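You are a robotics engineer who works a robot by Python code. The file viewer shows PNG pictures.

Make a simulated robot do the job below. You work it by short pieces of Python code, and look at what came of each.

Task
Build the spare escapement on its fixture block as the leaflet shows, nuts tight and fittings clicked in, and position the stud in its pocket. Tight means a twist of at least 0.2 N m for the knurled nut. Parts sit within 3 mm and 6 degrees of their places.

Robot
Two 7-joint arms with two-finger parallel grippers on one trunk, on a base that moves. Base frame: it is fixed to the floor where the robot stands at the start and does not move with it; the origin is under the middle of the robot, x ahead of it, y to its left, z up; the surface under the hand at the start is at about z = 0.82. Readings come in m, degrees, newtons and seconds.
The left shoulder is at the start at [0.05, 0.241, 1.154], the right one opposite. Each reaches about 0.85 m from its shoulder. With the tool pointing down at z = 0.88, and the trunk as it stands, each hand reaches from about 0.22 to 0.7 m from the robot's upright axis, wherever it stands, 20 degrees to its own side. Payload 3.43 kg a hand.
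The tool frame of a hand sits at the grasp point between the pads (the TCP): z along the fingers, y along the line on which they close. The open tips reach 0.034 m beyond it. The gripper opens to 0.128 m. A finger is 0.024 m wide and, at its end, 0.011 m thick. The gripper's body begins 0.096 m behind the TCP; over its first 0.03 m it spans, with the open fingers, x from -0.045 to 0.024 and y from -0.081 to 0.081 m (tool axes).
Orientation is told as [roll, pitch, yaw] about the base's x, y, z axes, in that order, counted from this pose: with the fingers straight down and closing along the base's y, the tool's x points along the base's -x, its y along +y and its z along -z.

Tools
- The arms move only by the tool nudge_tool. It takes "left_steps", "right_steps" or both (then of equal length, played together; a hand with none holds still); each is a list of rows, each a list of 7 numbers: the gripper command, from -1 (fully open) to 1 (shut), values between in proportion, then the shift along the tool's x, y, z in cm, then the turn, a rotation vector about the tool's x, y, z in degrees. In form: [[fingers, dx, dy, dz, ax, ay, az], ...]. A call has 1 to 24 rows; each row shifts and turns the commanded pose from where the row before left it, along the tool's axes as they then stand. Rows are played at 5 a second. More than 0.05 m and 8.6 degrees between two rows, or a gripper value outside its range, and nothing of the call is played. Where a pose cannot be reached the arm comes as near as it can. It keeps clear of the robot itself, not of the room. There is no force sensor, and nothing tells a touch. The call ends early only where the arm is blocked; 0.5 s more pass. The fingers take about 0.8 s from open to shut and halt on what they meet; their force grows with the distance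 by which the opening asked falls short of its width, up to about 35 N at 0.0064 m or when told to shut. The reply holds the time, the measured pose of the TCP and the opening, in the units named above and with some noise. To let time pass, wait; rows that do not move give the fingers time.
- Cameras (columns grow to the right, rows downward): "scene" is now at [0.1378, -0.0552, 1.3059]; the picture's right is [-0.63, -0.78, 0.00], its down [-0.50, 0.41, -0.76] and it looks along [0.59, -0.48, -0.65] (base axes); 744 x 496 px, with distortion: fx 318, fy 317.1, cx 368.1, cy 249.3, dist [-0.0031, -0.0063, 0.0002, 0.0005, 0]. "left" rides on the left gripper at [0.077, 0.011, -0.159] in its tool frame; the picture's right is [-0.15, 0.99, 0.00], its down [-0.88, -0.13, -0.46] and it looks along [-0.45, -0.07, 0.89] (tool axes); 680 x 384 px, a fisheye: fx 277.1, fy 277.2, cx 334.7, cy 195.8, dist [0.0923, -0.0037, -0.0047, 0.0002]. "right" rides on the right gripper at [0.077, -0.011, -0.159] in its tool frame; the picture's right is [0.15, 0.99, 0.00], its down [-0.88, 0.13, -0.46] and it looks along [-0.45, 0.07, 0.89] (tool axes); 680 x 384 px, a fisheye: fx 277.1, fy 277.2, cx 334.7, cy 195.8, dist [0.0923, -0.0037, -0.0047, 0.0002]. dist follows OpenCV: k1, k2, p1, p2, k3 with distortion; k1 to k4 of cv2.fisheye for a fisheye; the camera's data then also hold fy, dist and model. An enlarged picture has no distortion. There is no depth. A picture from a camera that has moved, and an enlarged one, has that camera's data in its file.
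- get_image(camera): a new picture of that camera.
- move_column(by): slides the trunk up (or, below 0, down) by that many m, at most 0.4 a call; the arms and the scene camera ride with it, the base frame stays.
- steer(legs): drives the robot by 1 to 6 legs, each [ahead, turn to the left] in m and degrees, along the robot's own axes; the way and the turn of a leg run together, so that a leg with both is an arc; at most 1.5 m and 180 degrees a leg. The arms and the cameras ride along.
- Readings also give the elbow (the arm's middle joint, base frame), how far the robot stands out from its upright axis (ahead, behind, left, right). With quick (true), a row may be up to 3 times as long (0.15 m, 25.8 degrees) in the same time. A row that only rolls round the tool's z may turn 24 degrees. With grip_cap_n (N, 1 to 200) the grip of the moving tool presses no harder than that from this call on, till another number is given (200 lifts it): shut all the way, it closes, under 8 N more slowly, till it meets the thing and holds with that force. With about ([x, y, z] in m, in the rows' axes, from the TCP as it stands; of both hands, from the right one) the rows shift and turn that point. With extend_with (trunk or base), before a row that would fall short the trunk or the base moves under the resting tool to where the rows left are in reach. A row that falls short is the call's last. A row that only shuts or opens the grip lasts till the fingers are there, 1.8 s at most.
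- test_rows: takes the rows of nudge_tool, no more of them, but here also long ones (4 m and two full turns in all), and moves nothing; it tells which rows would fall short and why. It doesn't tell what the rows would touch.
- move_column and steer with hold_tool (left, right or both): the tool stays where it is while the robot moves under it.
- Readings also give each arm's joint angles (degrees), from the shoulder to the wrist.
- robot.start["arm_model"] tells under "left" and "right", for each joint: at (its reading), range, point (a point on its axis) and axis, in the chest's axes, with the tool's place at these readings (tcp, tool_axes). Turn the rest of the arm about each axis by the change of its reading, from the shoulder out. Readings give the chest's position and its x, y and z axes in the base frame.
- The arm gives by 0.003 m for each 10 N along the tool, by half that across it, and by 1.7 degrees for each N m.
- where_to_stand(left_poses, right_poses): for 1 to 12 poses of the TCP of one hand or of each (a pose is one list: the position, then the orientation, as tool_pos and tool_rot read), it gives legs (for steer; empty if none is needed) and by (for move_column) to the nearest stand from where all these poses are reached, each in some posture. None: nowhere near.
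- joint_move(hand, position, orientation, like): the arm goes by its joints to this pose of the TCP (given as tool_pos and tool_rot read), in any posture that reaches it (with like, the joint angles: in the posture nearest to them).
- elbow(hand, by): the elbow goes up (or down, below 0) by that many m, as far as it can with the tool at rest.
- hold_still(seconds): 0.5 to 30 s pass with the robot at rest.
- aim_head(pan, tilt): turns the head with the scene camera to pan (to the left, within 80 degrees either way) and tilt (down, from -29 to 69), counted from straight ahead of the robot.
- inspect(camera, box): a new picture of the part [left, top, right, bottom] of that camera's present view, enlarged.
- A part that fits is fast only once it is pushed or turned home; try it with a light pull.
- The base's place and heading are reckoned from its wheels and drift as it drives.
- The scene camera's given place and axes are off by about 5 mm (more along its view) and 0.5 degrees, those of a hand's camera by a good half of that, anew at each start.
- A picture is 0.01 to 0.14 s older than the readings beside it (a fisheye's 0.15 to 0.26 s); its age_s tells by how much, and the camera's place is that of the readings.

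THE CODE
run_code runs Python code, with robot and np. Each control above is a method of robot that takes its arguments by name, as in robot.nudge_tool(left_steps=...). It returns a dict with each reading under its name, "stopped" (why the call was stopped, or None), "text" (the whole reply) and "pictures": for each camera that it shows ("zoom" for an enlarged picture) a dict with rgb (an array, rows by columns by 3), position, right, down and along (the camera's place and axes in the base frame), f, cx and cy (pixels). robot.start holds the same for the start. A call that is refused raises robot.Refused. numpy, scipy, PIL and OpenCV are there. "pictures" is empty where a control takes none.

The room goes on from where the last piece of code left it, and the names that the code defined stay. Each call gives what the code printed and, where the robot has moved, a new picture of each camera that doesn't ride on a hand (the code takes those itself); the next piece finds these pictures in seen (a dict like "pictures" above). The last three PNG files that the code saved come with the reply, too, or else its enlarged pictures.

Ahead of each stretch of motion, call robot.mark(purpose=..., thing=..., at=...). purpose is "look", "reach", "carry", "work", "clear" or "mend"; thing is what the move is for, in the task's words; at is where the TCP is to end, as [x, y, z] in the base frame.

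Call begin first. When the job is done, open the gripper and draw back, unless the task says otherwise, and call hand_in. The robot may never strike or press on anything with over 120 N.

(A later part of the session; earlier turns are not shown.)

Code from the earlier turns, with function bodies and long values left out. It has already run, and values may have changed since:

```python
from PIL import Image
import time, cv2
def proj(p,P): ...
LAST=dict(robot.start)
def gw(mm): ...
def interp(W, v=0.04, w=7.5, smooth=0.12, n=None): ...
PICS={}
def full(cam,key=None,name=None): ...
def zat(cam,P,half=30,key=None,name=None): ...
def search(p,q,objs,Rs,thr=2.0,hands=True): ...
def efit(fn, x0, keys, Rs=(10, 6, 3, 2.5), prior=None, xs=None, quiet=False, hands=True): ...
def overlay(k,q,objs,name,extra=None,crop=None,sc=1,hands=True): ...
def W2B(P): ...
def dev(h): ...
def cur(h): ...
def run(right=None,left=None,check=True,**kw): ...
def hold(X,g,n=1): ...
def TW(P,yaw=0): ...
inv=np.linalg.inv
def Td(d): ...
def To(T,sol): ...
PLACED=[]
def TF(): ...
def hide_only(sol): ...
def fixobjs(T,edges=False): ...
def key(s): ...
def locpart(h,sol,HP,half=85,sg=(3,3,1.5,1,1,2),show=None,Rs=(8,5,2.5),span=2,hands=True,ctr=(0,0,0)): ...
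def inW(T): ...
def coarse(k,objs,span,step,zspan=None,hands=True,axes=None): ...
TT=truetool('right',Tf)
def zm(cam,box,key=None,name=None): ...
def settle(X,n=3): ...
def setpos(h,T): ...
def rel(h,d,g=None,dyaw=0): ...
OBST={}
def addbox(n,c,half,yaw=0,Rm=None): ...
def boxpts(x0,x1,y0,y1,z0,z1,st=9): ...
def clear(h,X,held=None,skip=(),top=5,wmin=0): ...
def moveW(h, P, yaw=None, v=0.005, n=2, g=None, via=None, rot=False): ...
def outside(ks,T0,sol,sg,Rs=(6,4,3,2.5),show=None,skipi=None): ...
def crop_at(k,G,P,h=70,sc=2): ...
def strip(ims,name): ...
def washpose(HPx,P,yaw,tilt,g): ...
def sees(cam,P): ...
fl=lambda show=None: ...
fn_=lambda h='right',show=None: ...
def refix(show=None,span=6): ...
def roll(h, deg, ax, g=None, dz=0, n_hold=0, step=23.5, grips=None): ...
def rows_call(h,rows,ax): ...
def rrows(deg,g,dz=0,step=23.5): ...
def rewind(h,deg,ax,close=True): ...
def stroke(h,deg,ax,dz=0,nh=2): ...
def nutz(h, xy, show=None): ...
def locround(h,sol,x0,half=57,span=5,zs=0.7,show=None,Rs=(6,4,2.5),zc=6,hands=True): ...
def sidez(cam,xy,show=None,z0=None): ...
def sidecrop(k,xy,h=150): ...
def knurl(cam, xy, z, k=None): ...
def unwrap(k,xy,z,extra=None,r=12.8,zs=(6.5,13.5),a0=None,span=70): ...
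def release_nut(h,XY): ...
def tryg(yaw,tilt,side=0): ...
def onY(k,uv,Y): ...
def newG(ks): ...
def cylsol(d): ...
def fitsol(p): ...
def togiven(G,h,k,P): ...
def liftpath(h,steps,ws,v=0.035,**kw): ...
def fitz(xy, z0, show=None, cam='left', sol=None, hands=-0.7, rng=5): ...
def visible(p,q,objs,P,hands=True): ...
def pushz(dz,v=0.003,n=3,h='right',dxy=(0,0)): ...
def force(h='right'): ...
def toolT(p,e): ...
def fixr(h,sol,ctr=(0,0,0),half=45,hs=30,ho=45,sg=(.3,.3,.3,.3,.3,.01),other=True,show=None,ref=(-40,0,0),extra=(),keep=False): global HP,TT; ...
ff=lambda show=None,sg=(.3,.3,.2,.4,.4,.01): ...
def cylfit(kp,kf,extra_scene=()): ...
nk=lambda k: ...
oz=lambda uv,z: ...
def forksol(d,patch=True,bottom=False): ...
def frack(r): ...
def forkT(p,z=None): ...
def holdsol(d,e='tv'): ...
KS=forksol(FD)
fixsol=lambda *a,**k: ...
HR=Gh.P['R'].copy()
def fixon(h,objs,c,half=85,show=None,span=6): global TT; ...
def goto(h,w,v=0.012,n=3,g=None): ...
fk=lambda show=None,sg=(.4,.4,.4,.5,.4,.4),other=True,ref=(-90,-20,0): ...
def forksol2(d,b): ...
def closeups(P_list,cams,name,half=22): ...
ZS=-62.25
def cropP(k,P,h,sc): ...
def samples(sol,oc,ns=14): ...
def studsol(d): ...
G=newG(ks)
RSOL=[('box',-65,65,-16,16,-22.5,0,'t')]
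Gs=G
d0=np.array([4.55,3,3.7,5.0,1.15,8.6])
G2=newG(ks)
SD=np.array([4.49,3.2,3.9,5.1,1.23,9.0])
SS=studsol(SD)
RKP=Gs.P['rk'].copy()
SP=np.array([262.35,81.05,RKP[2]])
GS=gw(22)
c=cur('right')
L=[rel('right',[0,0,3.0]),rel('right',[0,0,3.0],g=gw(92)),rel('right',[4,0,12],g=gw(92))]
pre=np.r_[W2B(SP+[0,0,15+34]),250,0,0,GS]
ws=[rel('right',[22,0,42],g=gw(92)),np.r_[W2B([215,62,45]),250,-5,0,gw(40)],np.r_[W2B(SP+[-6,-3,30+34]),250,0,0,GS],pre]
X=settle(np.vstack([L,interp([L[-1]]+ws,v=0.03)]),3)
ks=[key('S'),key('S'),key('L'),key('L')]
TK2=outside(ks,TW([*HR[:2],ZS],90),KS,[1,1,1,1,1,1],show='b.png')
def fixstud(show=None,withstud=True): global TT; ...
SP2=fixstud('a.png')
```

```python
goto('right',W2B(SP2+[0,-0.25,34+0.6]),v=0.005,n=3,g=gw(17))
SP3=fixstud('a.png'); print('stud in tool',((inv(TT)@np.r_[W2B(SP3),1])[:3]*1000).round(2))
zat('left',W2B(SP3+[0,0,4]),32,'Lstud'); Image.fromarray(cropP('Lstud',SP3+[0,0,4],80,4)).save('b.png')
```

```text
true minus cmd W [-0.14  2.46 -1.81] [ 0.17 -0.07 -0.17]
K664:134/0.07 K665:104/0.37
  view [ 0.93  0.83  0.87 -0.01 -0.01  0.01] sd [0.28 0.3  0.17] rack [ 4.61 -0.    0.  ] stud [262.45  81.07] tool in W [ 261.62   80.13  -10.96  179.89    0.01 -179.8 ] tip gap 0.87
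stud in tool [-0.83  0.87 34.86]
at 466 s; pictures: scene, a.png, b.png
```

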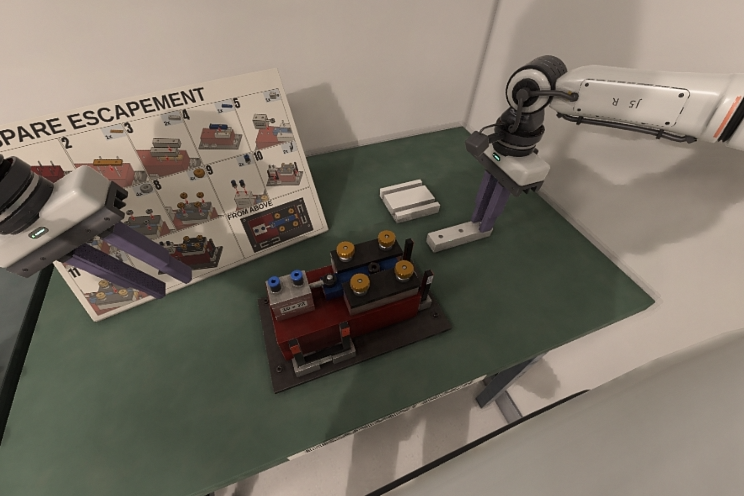

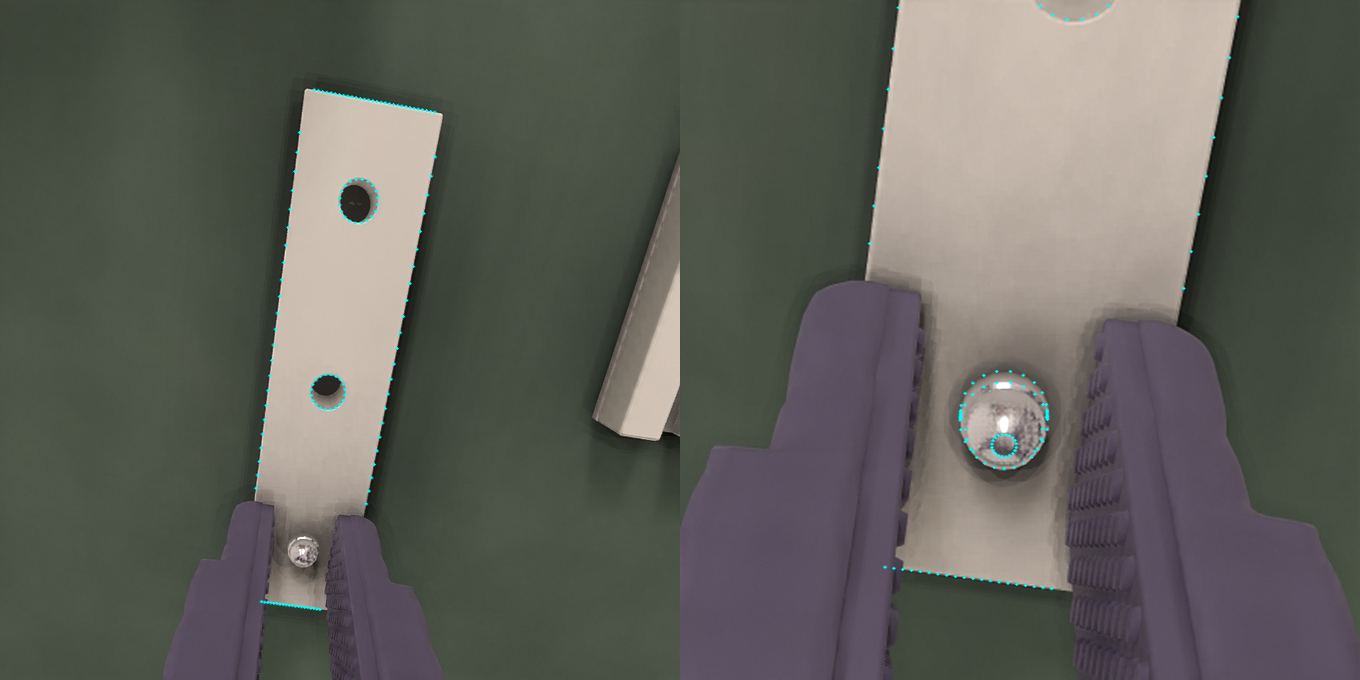

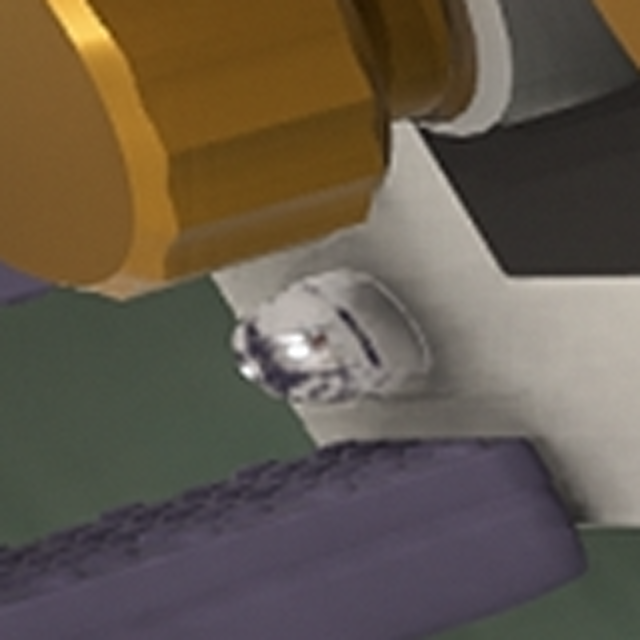

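```python
GSH=gw(1.5); setpos('right',TT)
w=rel('right',[0.3,0.6,-0.4]); run(right=np.vstack([w,hold(w,GSH,3)]),check=False); print('w',LAST['right_grip_width'])
SP4=fixstud('a.png'); print('stud in tool',((inv(TT)@np.r_[W2B(SP4),1])[:3]*1000).round(2))
zat('left',W2B(SP3+[0,0,4]),32,'Lstud'); Image.fromarray(cropP('Lstud',SP3+[0,0,4],80,4)).save('b.png')
```

```text
true minus cmd W [-0.81 -0.71  0.26] [ 0.11 -0.01 -0.12]
w 0.0073
K666:123/0.10 K667:72/0.51
  view [ 0.08  0.1  -0.31 -0.01 -0.01  0.01] sd [0.28 0.3  0.19] rack [ 4.6 -0.   0. ] stud [262.29  81.21] tool in W [ 261.9    80.96  -11.    179.74    0.03 -179.79] tip gap 0.83
stud in tool [-0.37  0.09 34.82]
at 468 s; pictures: scene, a.png, b.png
```

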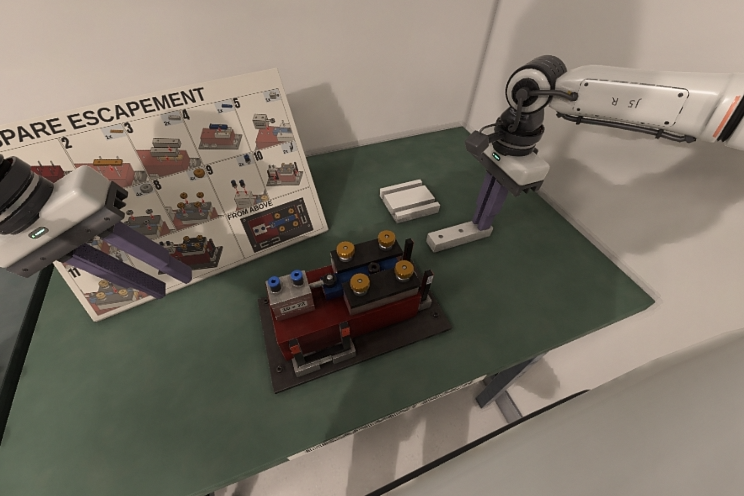

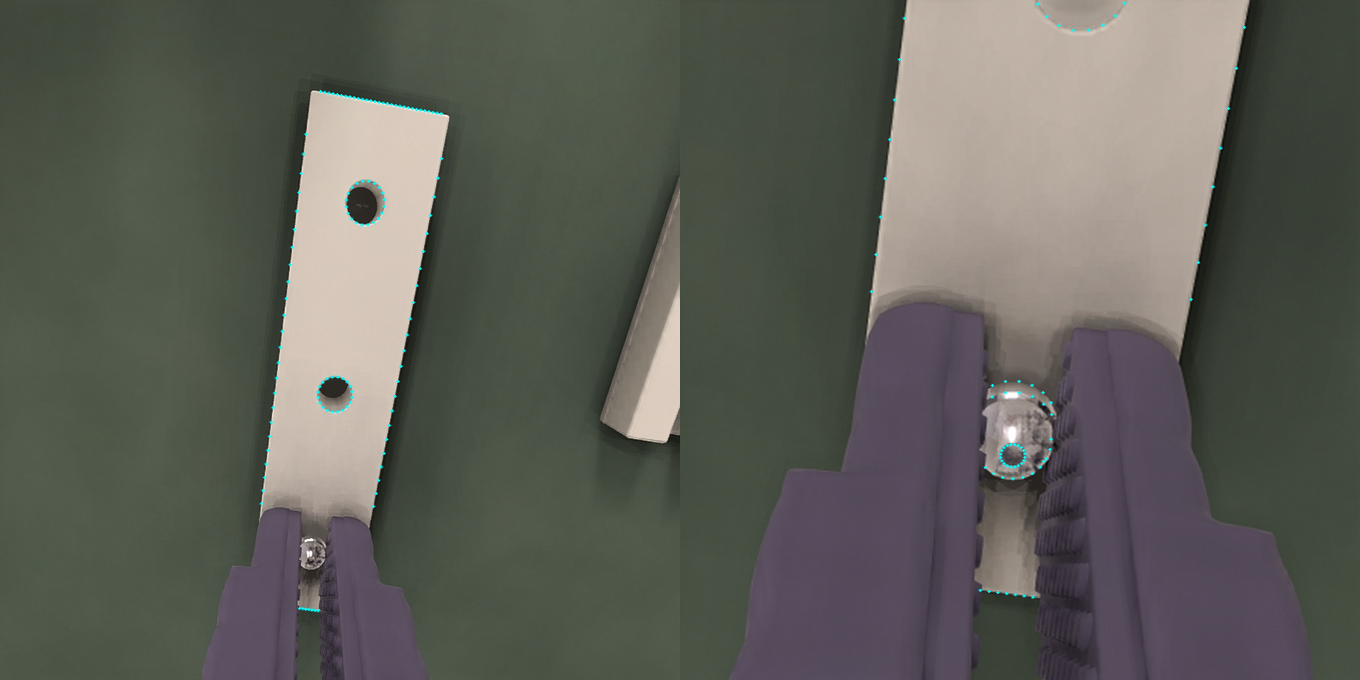

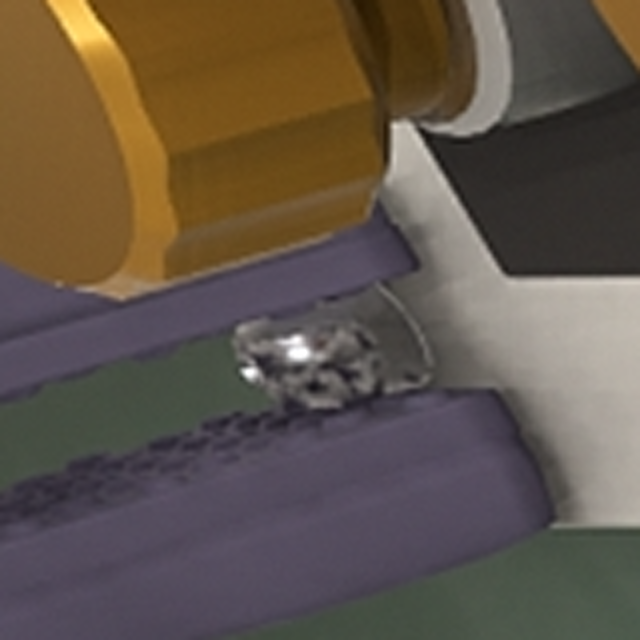

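```python
HP=inv(TT)@TW(SP4); setpos('right',TT); XY=(-0.1,-0.35); xy=np.array(XY); ZP=34.8
robot.mark(purpose='carry',thing='stud',at=W2B([*XY,ZP+34.8]).tolist())
run(right=settle(np.array([rel('right',[0,0,3]),rel('right',[0,0,9])]),2),check=False); print('w',LAST['right_grip_width'])
H1,kp=locpart('right',SS,HP,half=32,sg=(.5,.5,.5,.1,.1,.01),span=1,ctr=(0,0,3),hands=0.3,show='a.png',Rs=(5,3,2.5)); print((H1[:3,3]*1000).round(2))
zat('left',W2B(SP3+[0,0,8]),32,'Lstud'); Image.fromarray(cropP('Lstud',SP3+[0,0,8],80,4)).save('b.png')
```

```text
true minus cmd W [-0.02  0.23  0.36] [ 0.26 -0.03 -0.11]
w 0.0073
  P668: 37/44 edges, median |e| 0.91 px, inl 0.62
  part moved in hand by [-0.    0.08  0.06  0.   -0.01 -0.  ]
[-0.37  0.17 34.77]
at 469 s; pictures: scene, a.png, b.png
```

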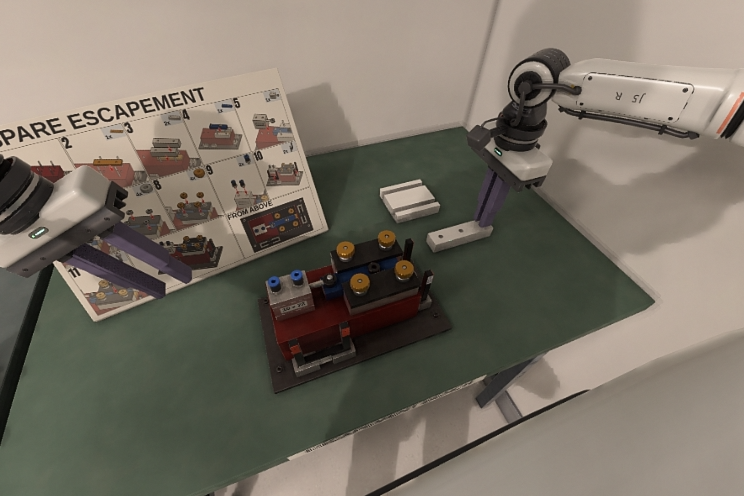

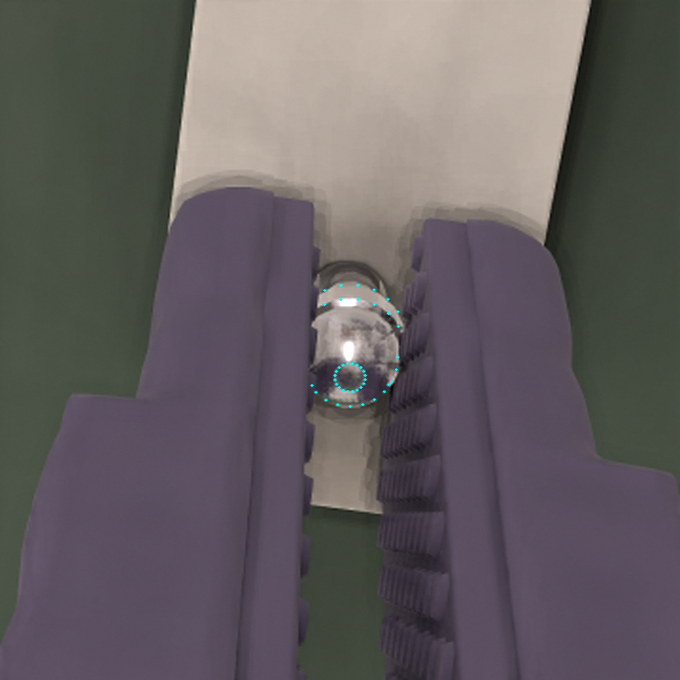

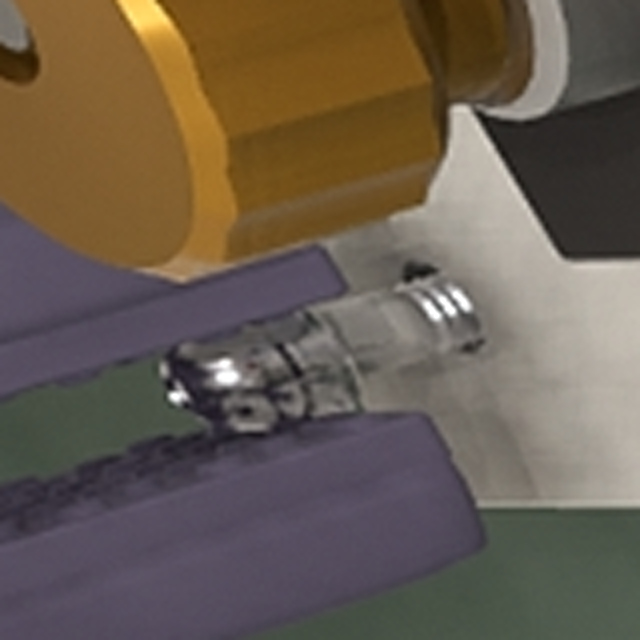

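```python
HP=H1.copy(); del OBST['studR']; c=cur('right')
ws=[rel('right',[0,0,30])]+[washpose(HP,P,c[3],0,GSH) for P in([200,52,45],[100,8,84],[12,0,84],[*XY,74],[*XY,62])]
X=settle(liftpath('right',[6,15],ws,v=0.03),3)
clear('right',X[2:],held=(HP,boxpts(-3,3,-3,3,-18,0,st=4)),skip=['rack','table'],top=8,wmin=8)
run(right=X); dev('right')
fs=lambda show=None,sol=None,sg=(.2,.2,.2,.5,.5,.01): fixr('right',sol or SS,ctr=(0,0,-3),half=40,hs=24,ho=32,sg=sg,show=show,ref=(-20,0,0))
s=fs('a.png'); G=fixr.G; Image.fromarray(crop_at(fixr.ks[4],G,W2B(s[:3]+[0,0,-8]),h=150,sc=3)).save('b.png')
```

```text
clearance: nFL 9@13, nBL 9@13, nFR 9@13, bossP 9@13, nBR 10@13, plate2 12@13, plate1 13@13, slideP 18@13  rows 16
right dev W mm [-0.01 -0.2   1.64] deg [ 0.18 -0.06  0.01] | reading-cam [ 0.72 -0.08  0.58] w 7.3 q [108, 40, -99, 113, -76, 88, -16] elbow W [ 283. -106.  341.] chest 1.157 t 472.4
  in-hand [-0.15 -0.1   0.27 -0.04 -0.11  0.  ] view sd [0.15 0.16 0.1 ] | part in W [ 0.32 -1.6  63.81 -0.06 -0.07 -0.15]
at 472 s; pictures: scene, a.png, b.png
```

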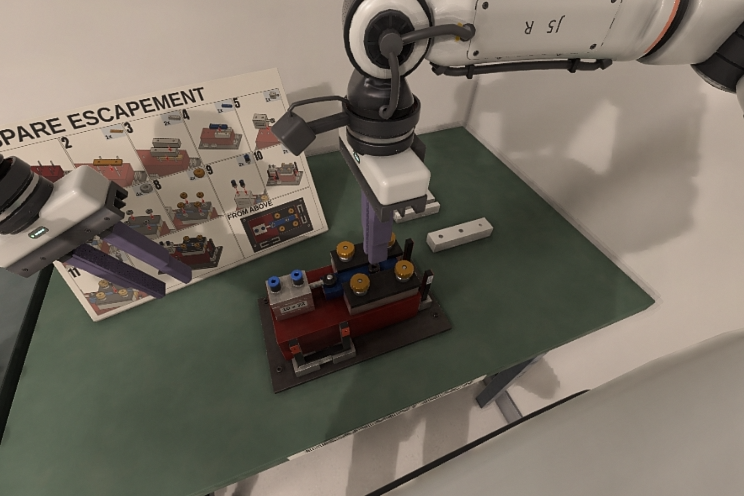

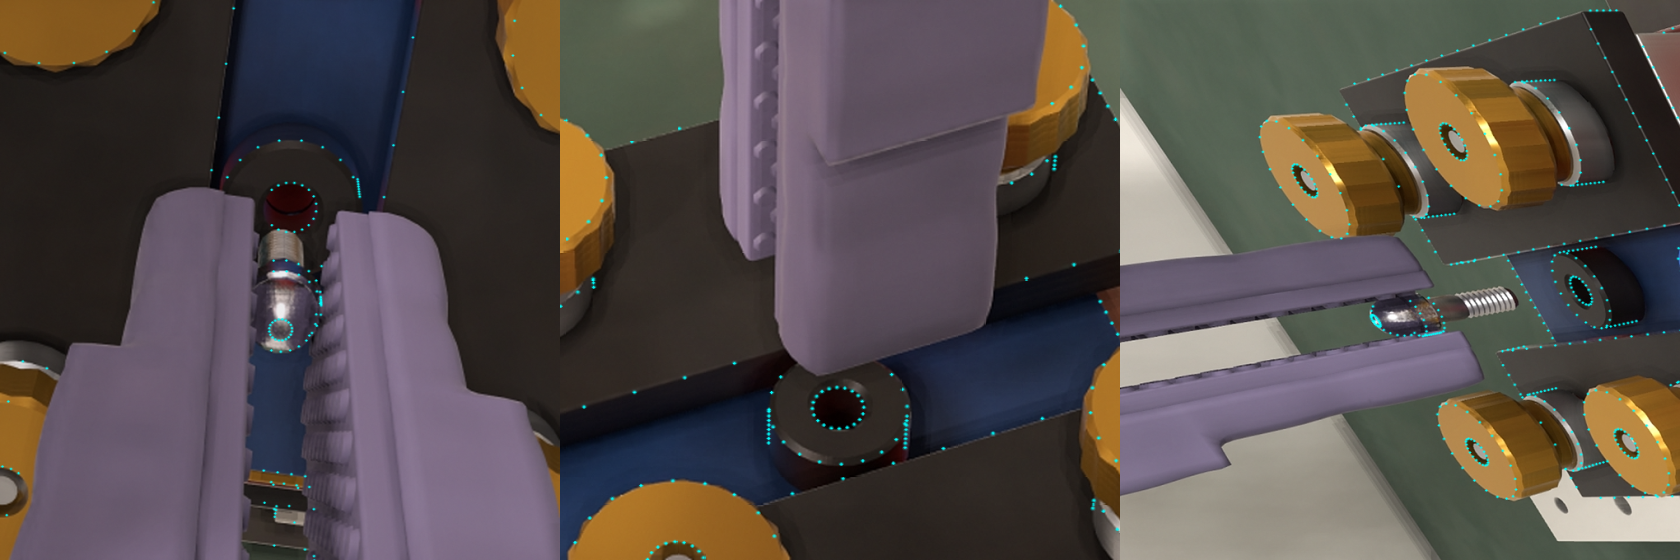

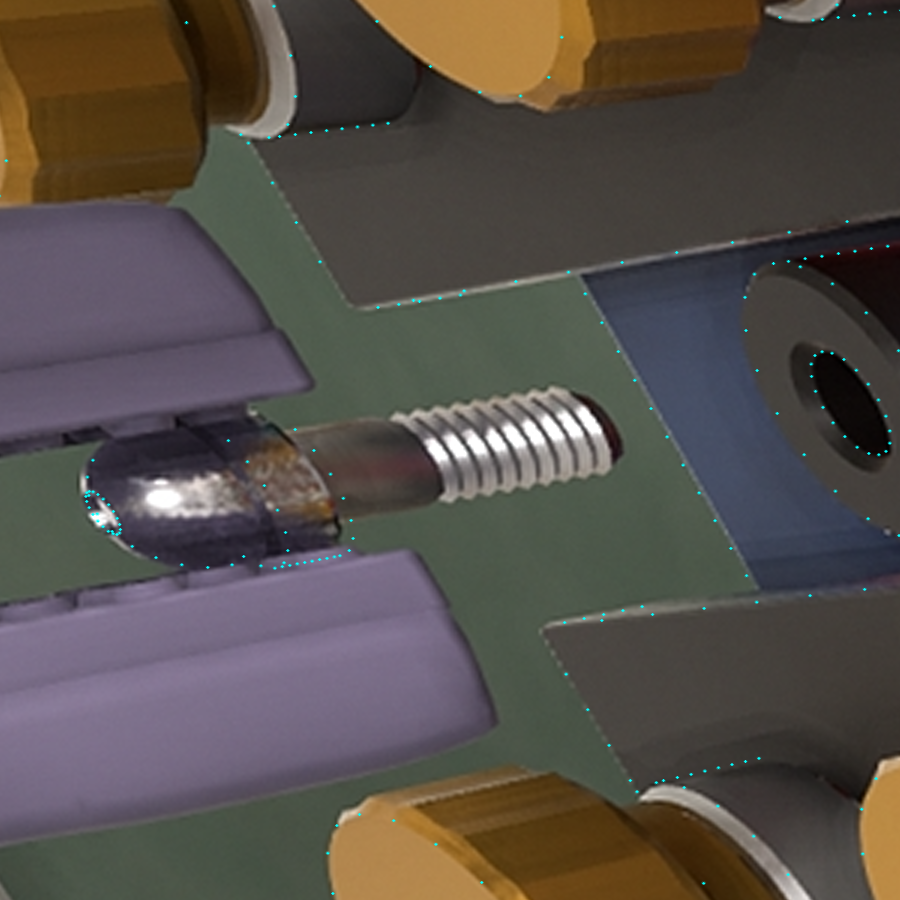

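```python
G=fixr.G; ks=fixr.ks; Tp=TT@HP
shank=lambda L,r:[('cyl',0,0,-7,0,r-.3,'v'),('cyl',0,0,-L+1,-7,r,'v'),('cyl',0,0,-L,-L+1,r-.7,'b')]
x=efit(lambda x,k:(G.fn(G.x(),k)[0],[To(Tp@Td([0,0,0,x[2],x[3],0]),SS+shank(x[0],x[1]))]),[18,2.9,0,0],[ks[0],ks[4]],Rs=(6,4,3,2.5),xs=1.,prior=lambda x:x[2:]/1.5); print('shank',x)
SH=x.copy(); SS2=SS+shank(x[0],x[1])
bs=lambda p:[('cyl',p[0],p[1],26.4,p[2]-1,8.9,'v'),('circ',p[0],p[1],p[2],8.0),('circ',p[0],p[1],p[2],p[3]+.85),('circ',p[0],p[1],p[2]-.9,p[3]),('cyl',p[0],p[1],p[2]-1,p[2]-.9,8.9,'')]
others=[To(Tp,hide_only(SS2))]
b=efit(lambda x,k:(G.fn(G.x(),k)[0],[To(TF(),bs(x))]+others),[*XY,35.7,3.3],[ks[0],ks[2],ks[4]],Rs=(4,3,2.5),xs=1.); print('boss',b)
ims=[]
for k in(ks[0],ks[2],ks[4]):
    q=G.fn(G.x(),k)[0]; u=proj(q,W2B([*XY,42])); im=overlay(k,q,[To(TF(),bs(b)),To(Tp@Td([0,0,0,x[2],x[3],0]),SS2)],None,sc=2); ims.append(im[int(u[1]*2)-270:int(u[1]*2)+270,int(u[0]*2)-270:int(u[0]*2)+270])
strip(ims,'a.png')
```

```text
P669: 55/59 edges, median |e| 0.51 px, inl 0.78
  L673: 65/99 edges, median |e| 0.61 px, inl 0.78
shank [18.3644  2.6482  0.305  -0.0697]
  P669: 23/27 edges, median |e| 0.21 px, inl 0.91
  S671: 38/48 edges, median |e| 0.70 px, inl 0.63
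  L673: 55/56 edges, median |e| 0.35 px, inl 0.93
boss [ 0.0419 -0.2213 35.4267  3.2053]
at 472 s; pictures: a.png
```

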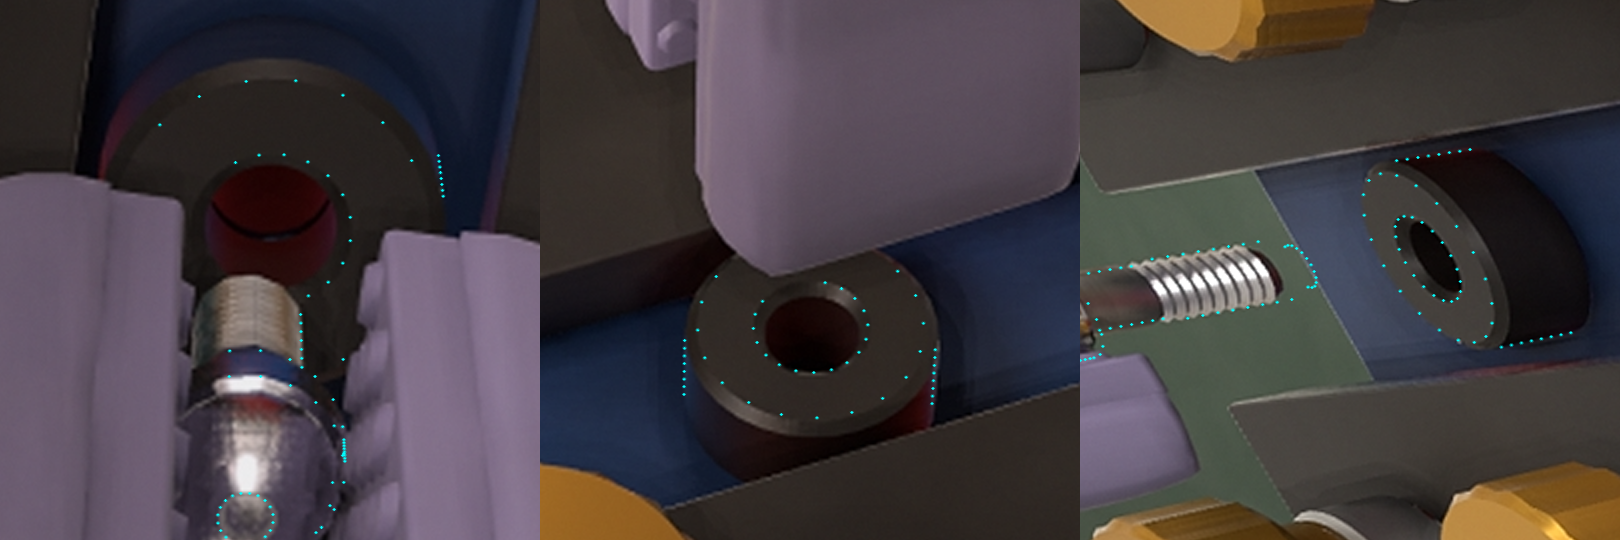

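```python
x=efit(lambda x,k:(G.fn(G.x(),k)[0],[To(Tp@Td([0,0,0,x[2],x[3],0]),SS+shank(x[0],x[1]))]),[15,2.7,0,0],[ks[0],ks[4]],Rs=(5,4,3,2.5),xs=1.,prior=lambda x:x[2:]/1.5); print('shank',x)
SH=x.copy(); SS2=SS+shank(x[0],x[1]); XY=(0.03,-0.25); xy=np.array(XY); ZP=35.4; LS=SH[0]
assert 13.5<LS<17
def tipW(): return inW(TT@HP@Td([0,0,-LS,0,0,0]))[:3]
def pics(name,zc=38):
    G=fixr.G; ims=[]
    for k in(fixr.ks[0],fixr.ks[2],fixr.ks[4]):
        q,ob=G.fn(G.x(),k); u=proj(q,W2B([*XY,zc])); im=overlay(k,q,ob,None,sc=2); ims.append(im[int(u[1]*2)-270:int(u[1]*2)+270,int(u[0]*2)-270:int(u[0]*2)+270])
    strip(ims,name)
moveW('right',[*xy,ZP+LS+1.8],None,v=0.004,n=3); s=fs(sol=SS2); print('tip',tipW()); pics('a.png')
```

```text
P669: 54/58 edges, median |e| 0.48 px, inl 0.78
  L673: 67/99 edges, median |e| 0.46 px, inl 0.84
shank [14.9152  2.6517  0.3496 -0.0672]
  true minus cmd W [ 0.59 -1.3   1.53] [ 0.25  0.03 -0.26]
  in-hand [-0.12 -0.01  0.2   0.1   0.22  0.  ] view sd [0.14 0.17 0.09] | part in W [-0.59 -0.12 51.63  0.02  0.2  -0.09]
tip [-0.64 -0.12 36.72]
at 474 s; pictures: scene, a.png
```

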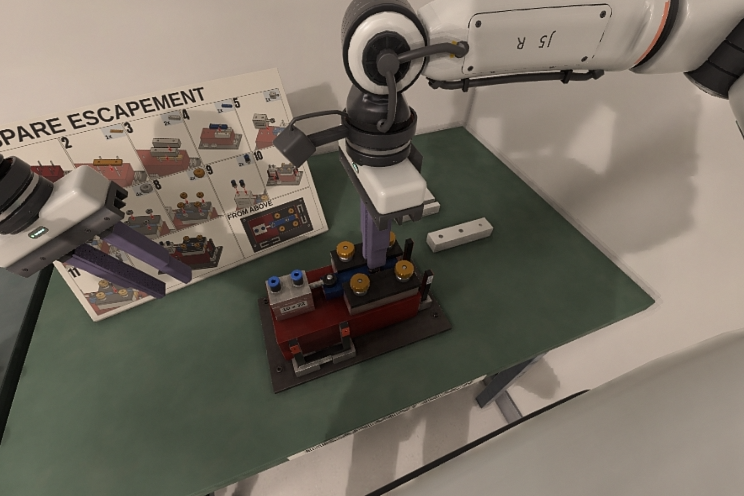

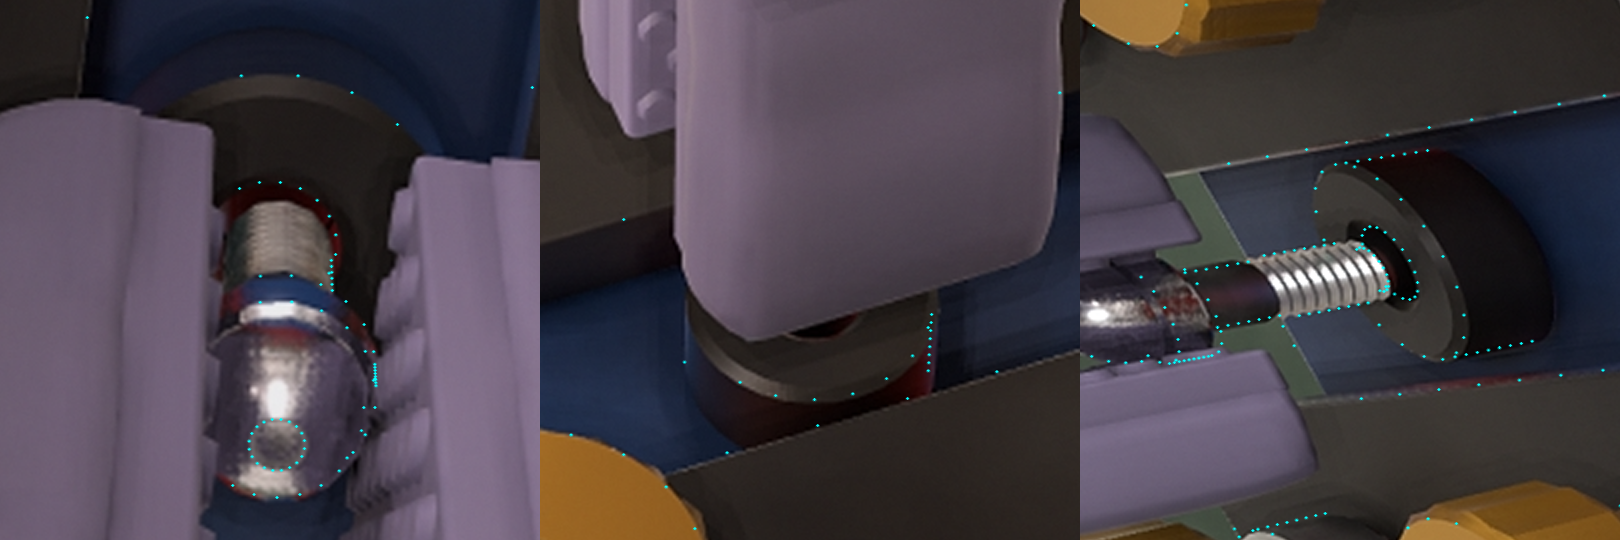

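```python
setpos('right',TT); d=xy-tipW()[:2]
run(right=settle(np.array([rel('right',[*d,-0.5]),rel('right',[*d,-2.2]),rel('right',[*d,-4.5])]),3),check=False); s=fs(sol=SS2); force(); print('tip',tipW()); pics('a.png')
```

```text
true minus cmd W [-0.47  0.15 -0.68] [ 0.22  0.08 -0.2 ]
  in-hand [-0.06  0.01  0.22 -0.04 -0.12  0.  ] view sd [0.15 0.15 0.09] | part in W [ 0.25 -0.59 46.79 -0.1  -0.04 -0.14]
  true-cmd [ 0.15 -0.3  -0.56] push -1.8 N w 7.3
tip [ 0.26 -0.61 31.88]
at 475 s; pictures: scene, a.png
```

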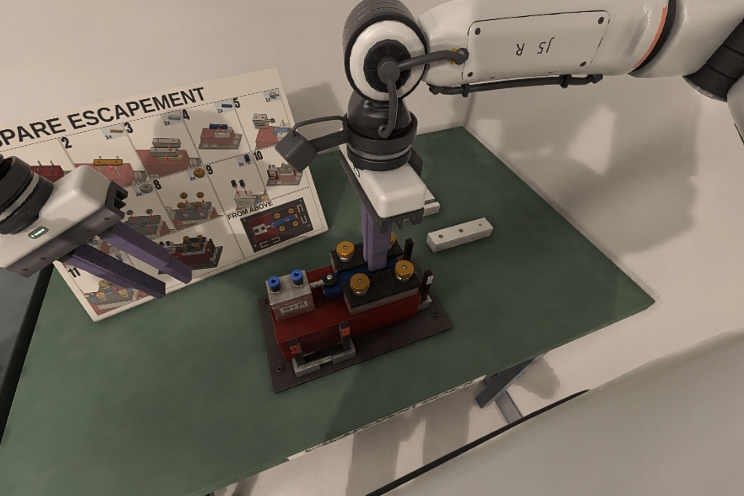

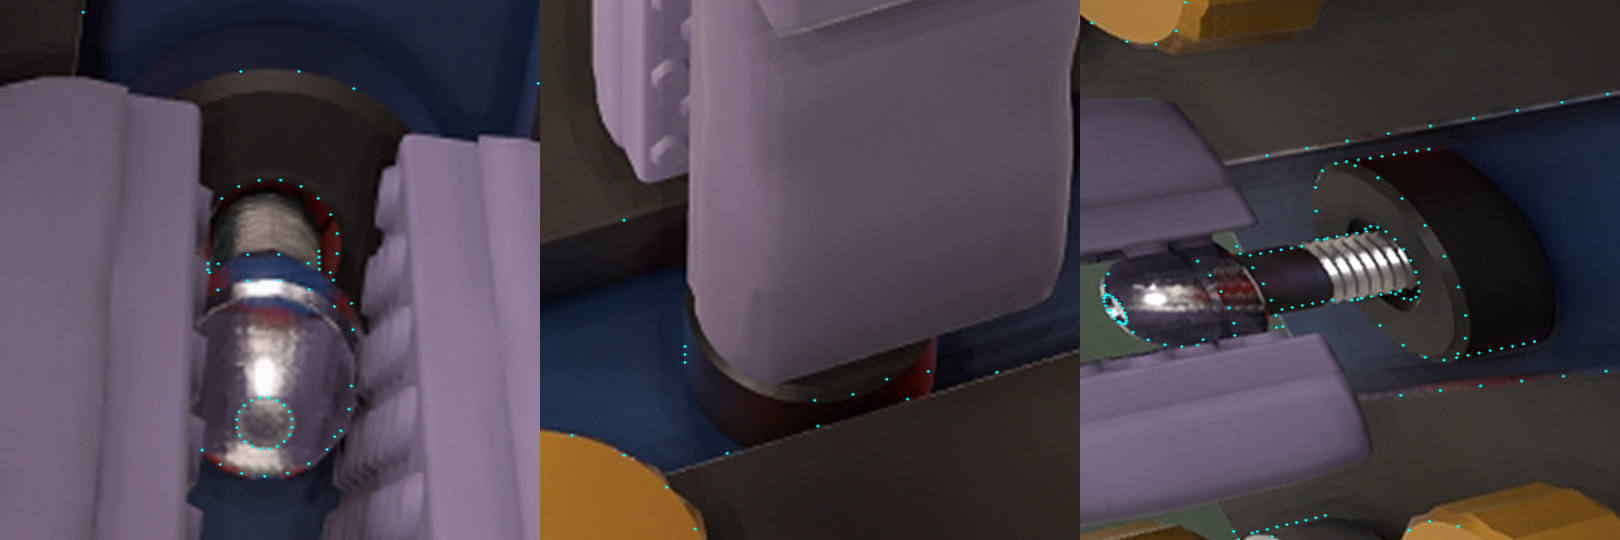

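```python
moveW('right',[*xy,40.2],None,v=0.003,n=3); s=fs(sol=SS2); F=force(); print('tip',tipW())
if s[2]<41.0:
    moveW('right',[*xy,ZP-0.3],None,v=0.002,n=3); s=fs(sol=SS2); F=force(); print('tip',tipW())
pics('a.png')
```

```text
true minus cmd W [ 0.15 -0.3  -0.56] [ 0.14 -0.05 -0.25]
  in-hand [-0.01 -0.03  0.03  0.   -0.06  0.  ] view sd [0.14 0.16 0.1 ] | part in W [-0.28 -0.06 39.61 -0.09 -0.05 -0.08]
  true-cmd [-0.26  0.22 -0.62] push -2.1 N w 7.3
tip [-0.26 -0.09 24.69]
  true minus cmd W [-0.26  0.22 -0.62] [ 0.14  0.   -0.19]
  in-hand [ 0.06  0.02 -0.17 -0.05 -0.06 -0.  ] view sd [0.14 0.16 0.1 ] | part in W [ 0.23 -0.11 35.64 -0.14 -0.13 -0.11]
  true-cmd [0.13 0.12 0.71] push 2.4 N w 7.3
tip [ 0.26 -0.14 20.72]
at 478 s; pictures: scene, a.png
```

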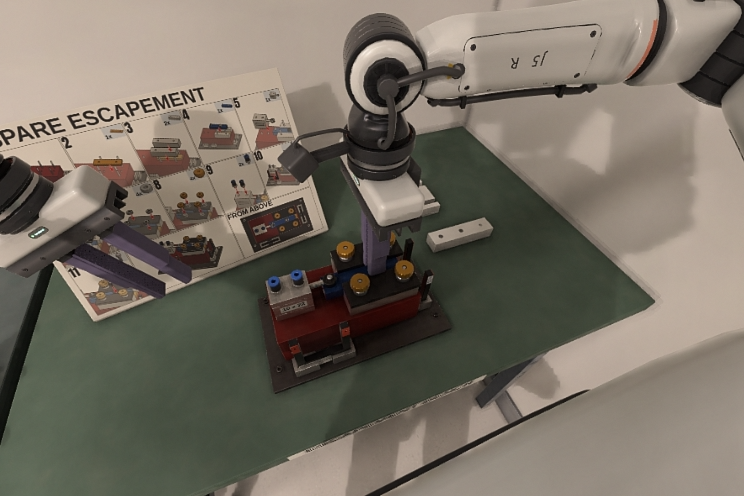

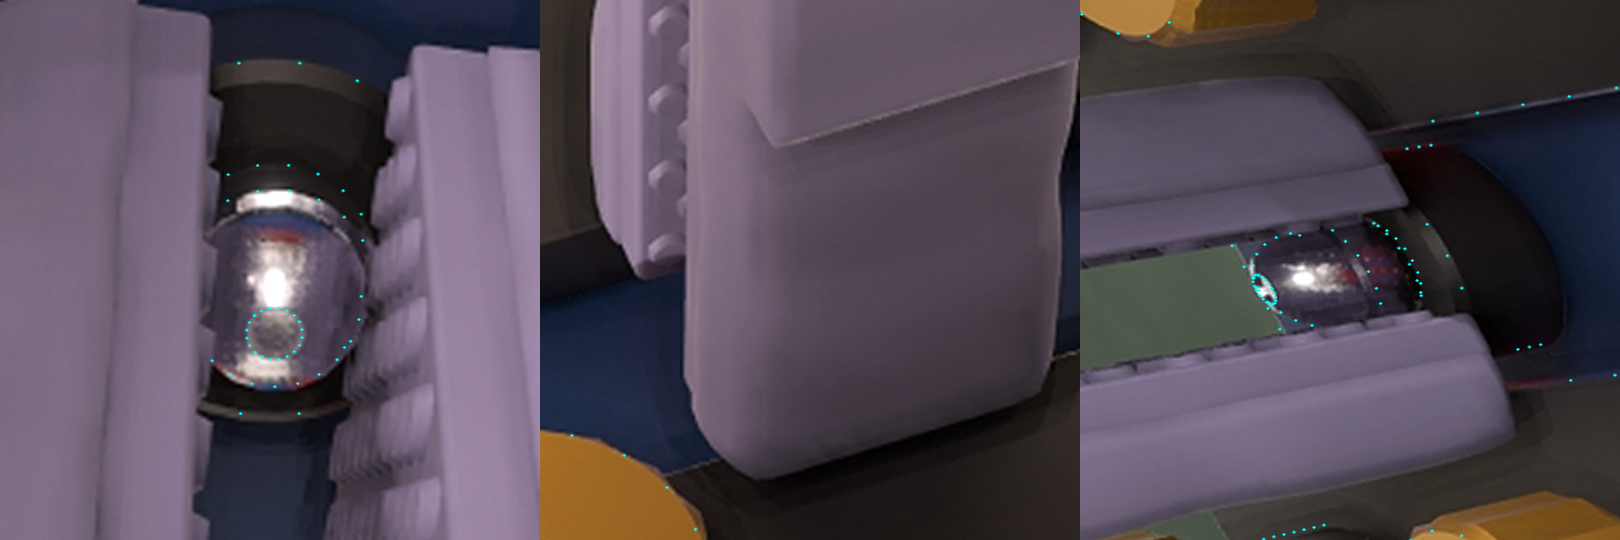

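```python
setpos('right',TT); c=cur('right')
end=np.r_[W2B([170,20,170]),c[3],0,0,gw(70)]
L=[rel('right',[0,0,0.6],g=gw(18)),rel('right',[0,0,0.6],g=gw(18)),rel('right',[0,0,8],g=gw(18))]
ws=[rel('right',[0,0,50],g=gw(18)),np.r_[W2B([70,8,150]),c[3],0,0,gw(45)],end]
X=settle(np.vstack([L,interp([L[-1]]+ws,v=0.03)]),3)
clear('right',X[2:],top=6,wmin=18)
robot.mark(purpose='clear',thing='stud',at=end[:3].tolist())
run(right=X[:2],check=False); print('w',LAST['right_grip_width'])
run(right=X[2:]); dev('right')
full('scene'); full('left'); full('right')
zat('scene',W2B([-40,0,0]),75,'Fin0','a.png'); zat('left',W2B([-20,0,35]),55,'Fin1','b.png'); zat('right',W2B([-20,0,20]),75,'Fin2','c.png')
```

```text
true minus cmd W [0.13 0.12 0.71] [ 0.15 -0.01 -0.22]
  clearance: plate1 1@0, plate2 1@0, bossP 1@0, nFR 7@0, nBR 7@0, nBL 8@2  rows 13
w 0.0178
right dev W mm [-1.17  1.31  0.1 ] deg [ 0.   -0.01  0.13] | reading-cam [-0.87 -1.05 -0.21] w 69.9 q [115, 62, -96, 106, -74, 103, -44] elbow W [ 366. -195.  334.] chest 1.155 t 482.2
at 482 s; pictures: scene, a.png, b.png, c.png
```

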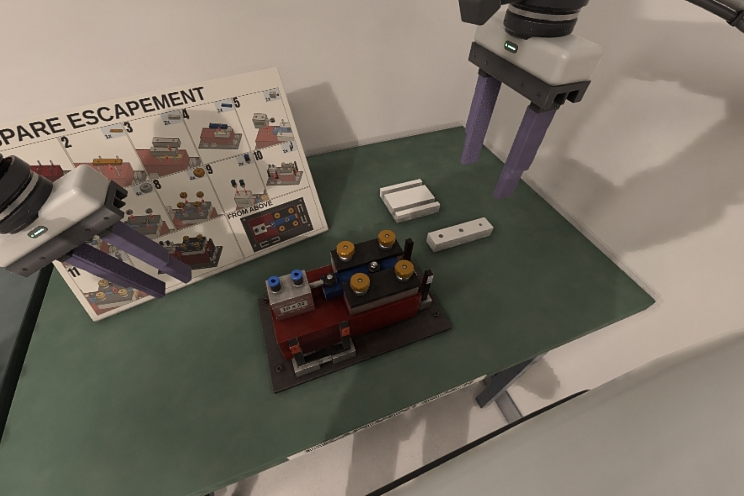

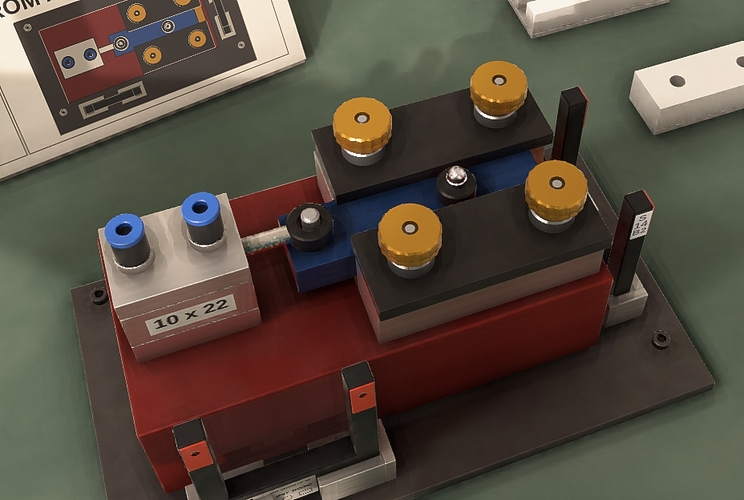

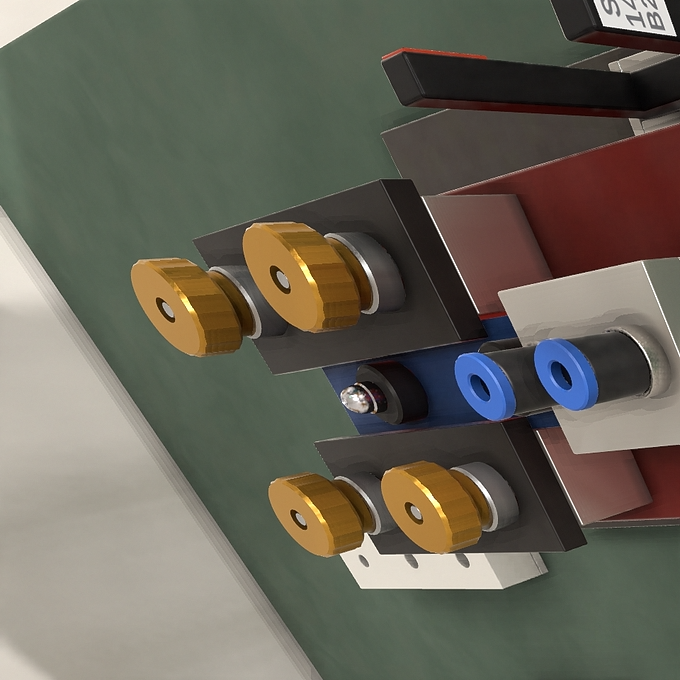

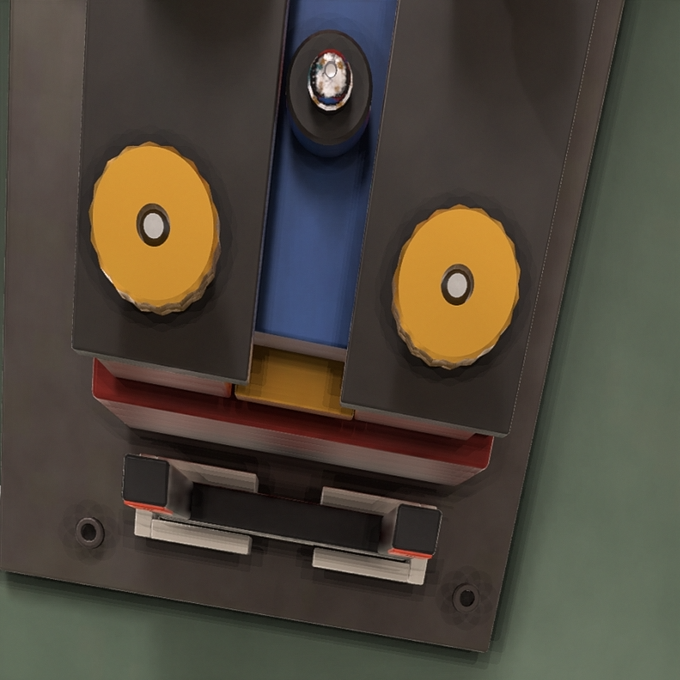

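```python
zat('scene',W2B([0,0,38]),24,'Fin3'); zat('left',W2B([0,0,38]),32,'Fin4'); zat('left',W2B([-60,-20,0]),85,'Fin5'); zat('scene',W2B([-100,-40,0]),50,'Fin6'); zat('right',W2B([20,0,10]),75,'Fin7')
ks=['Fin0','Fin1','Fin3','Fin4','Fin5','Fin6','Fin7']; G=newG(ks)
PL=PLACED+[(inv(TF())@TW([*XY,ZP]),SS)]
names=['strip','railB','railF','slide','cyl','plateB','plateF','wBR','wBL','wFR','wFL','nBL','nFL','nFR','nBR','fitR','fitL','holdF','holdR','forkF','forkR','stud']
for k_,c_ in(('Fin5','left'),('Fin7','right')):
    G.P['v%s%.1f'%(c_,PICS[k_]['t'])][:3]=-coarse(k_,fixobjs(TF(),True),3,0.5,3)@PICS[k_]['F'][0]*1000
G.see(ks,lambda P:To(TF(),fixsol()))
for n,(T,so) in zip(names,PL):
    if n[:4]=='hold' or n[0]=='w': G.see(ks,lambda P,T=T,so=so:To(TF()@T,so)); continue
    rnd=n[0]=='n' or n[:3]=='fit' or n=='stud'
    G.add(n,np.zeros(6),[1,1,1,1.5,1.5,.01 if rnd else 1]); G.see(ks,lambda P,n=n,T=T,so=so:To(TF()@T@Td(P[n]),so))
G.solve(Rs=(5,4,3,2.5))
for n,(T,so) in zip(names,PL):
    if n in G.P: print('%-7s'%n,inW(TF()@T@Td(G.P[n])).round(1))
strip([cv2.resize(crop_at(k,G,W2B([*XY,38]),h=110,sc=3),(600,600)) for k in('Fin3','Fin4')],'a.png')
zm('scene',[0,60,340,325],'LfAll','b.png')
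```

```text
Fin0:1246/0.35 Fin1:912/0.28 Fin3:291/0.47 Fin4:577/0.35 Fin5:1116/0.33 Fin6:783/0.28 Fin7:618/0.39
strip   [ 0.4  0.7 -0.1 -0.2  0.4  0.2]
railB   [-0.9 30.3  0.1  0.   0.6  0. ]
railF   [  0.2 -31.    0.6   0.6  -0.3   0.7]
slide   [-18.6  -0.1   8.3   0.2   0.   -0.2]
cyl     [-123.9    0.1    0.1   -0.    -0.2    0.1]
plateB  [ 0.4 30.9 26.6 -0.1 -0.  -0. ]
plateF  [ -0.  -30.5  26.4  -0.   -0.1   0.1]
nBL     [-32.6  30.8  42.9  -0.    0.2  -0. ]
nFL     [-32.4 -31.   42.8   0.1   0.2   0. ]
nFR     [ 32.6 -31.   42.8   0.1   0.2   0. ]
nBR     [32.3 31.  42.9  0.   0.2  0. ]
fitR    [-109.     0.2   46.8    0.1   -0.4   -0. ]
fitL    [-139.     0.1   46.8    0.1   -0.4   -0. ]
forkF   [-101.9  -70.4  -62.2   -0.    -0.     0.6]
forkR   [ 74.8   0.7 -62.2   0.    0.   90.3]
stud    [ 0.1 -0.2 35.4  0.7  0.3  0. ]
at 482 s; pictures: a.png, b.png
```

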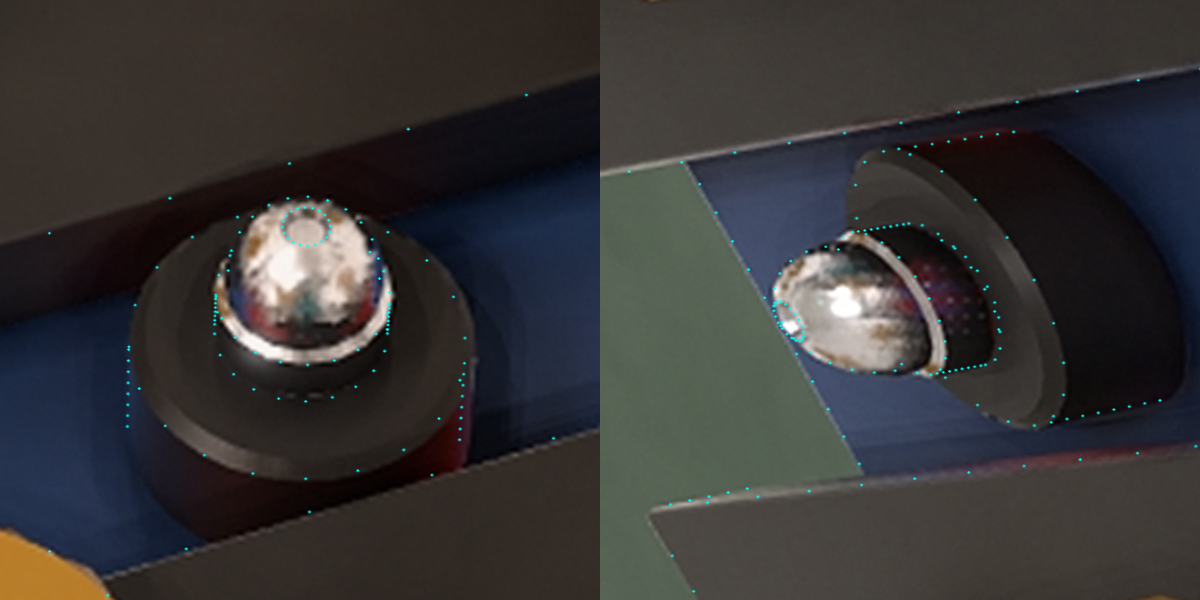

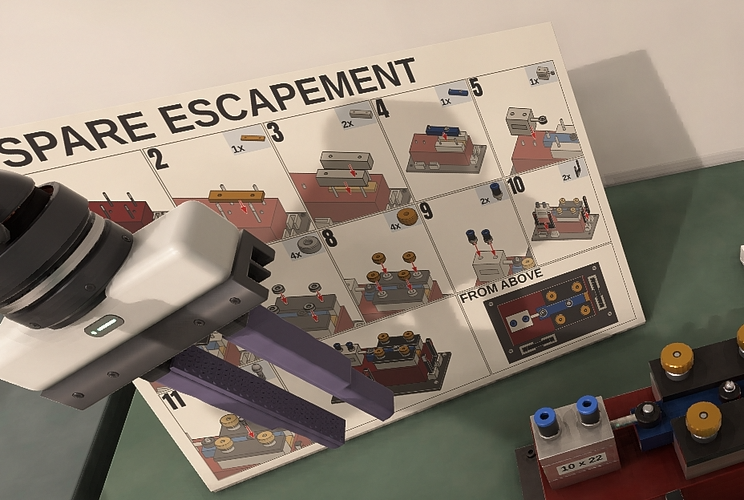

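Request:
hand_in()

```text
Handed in.
```

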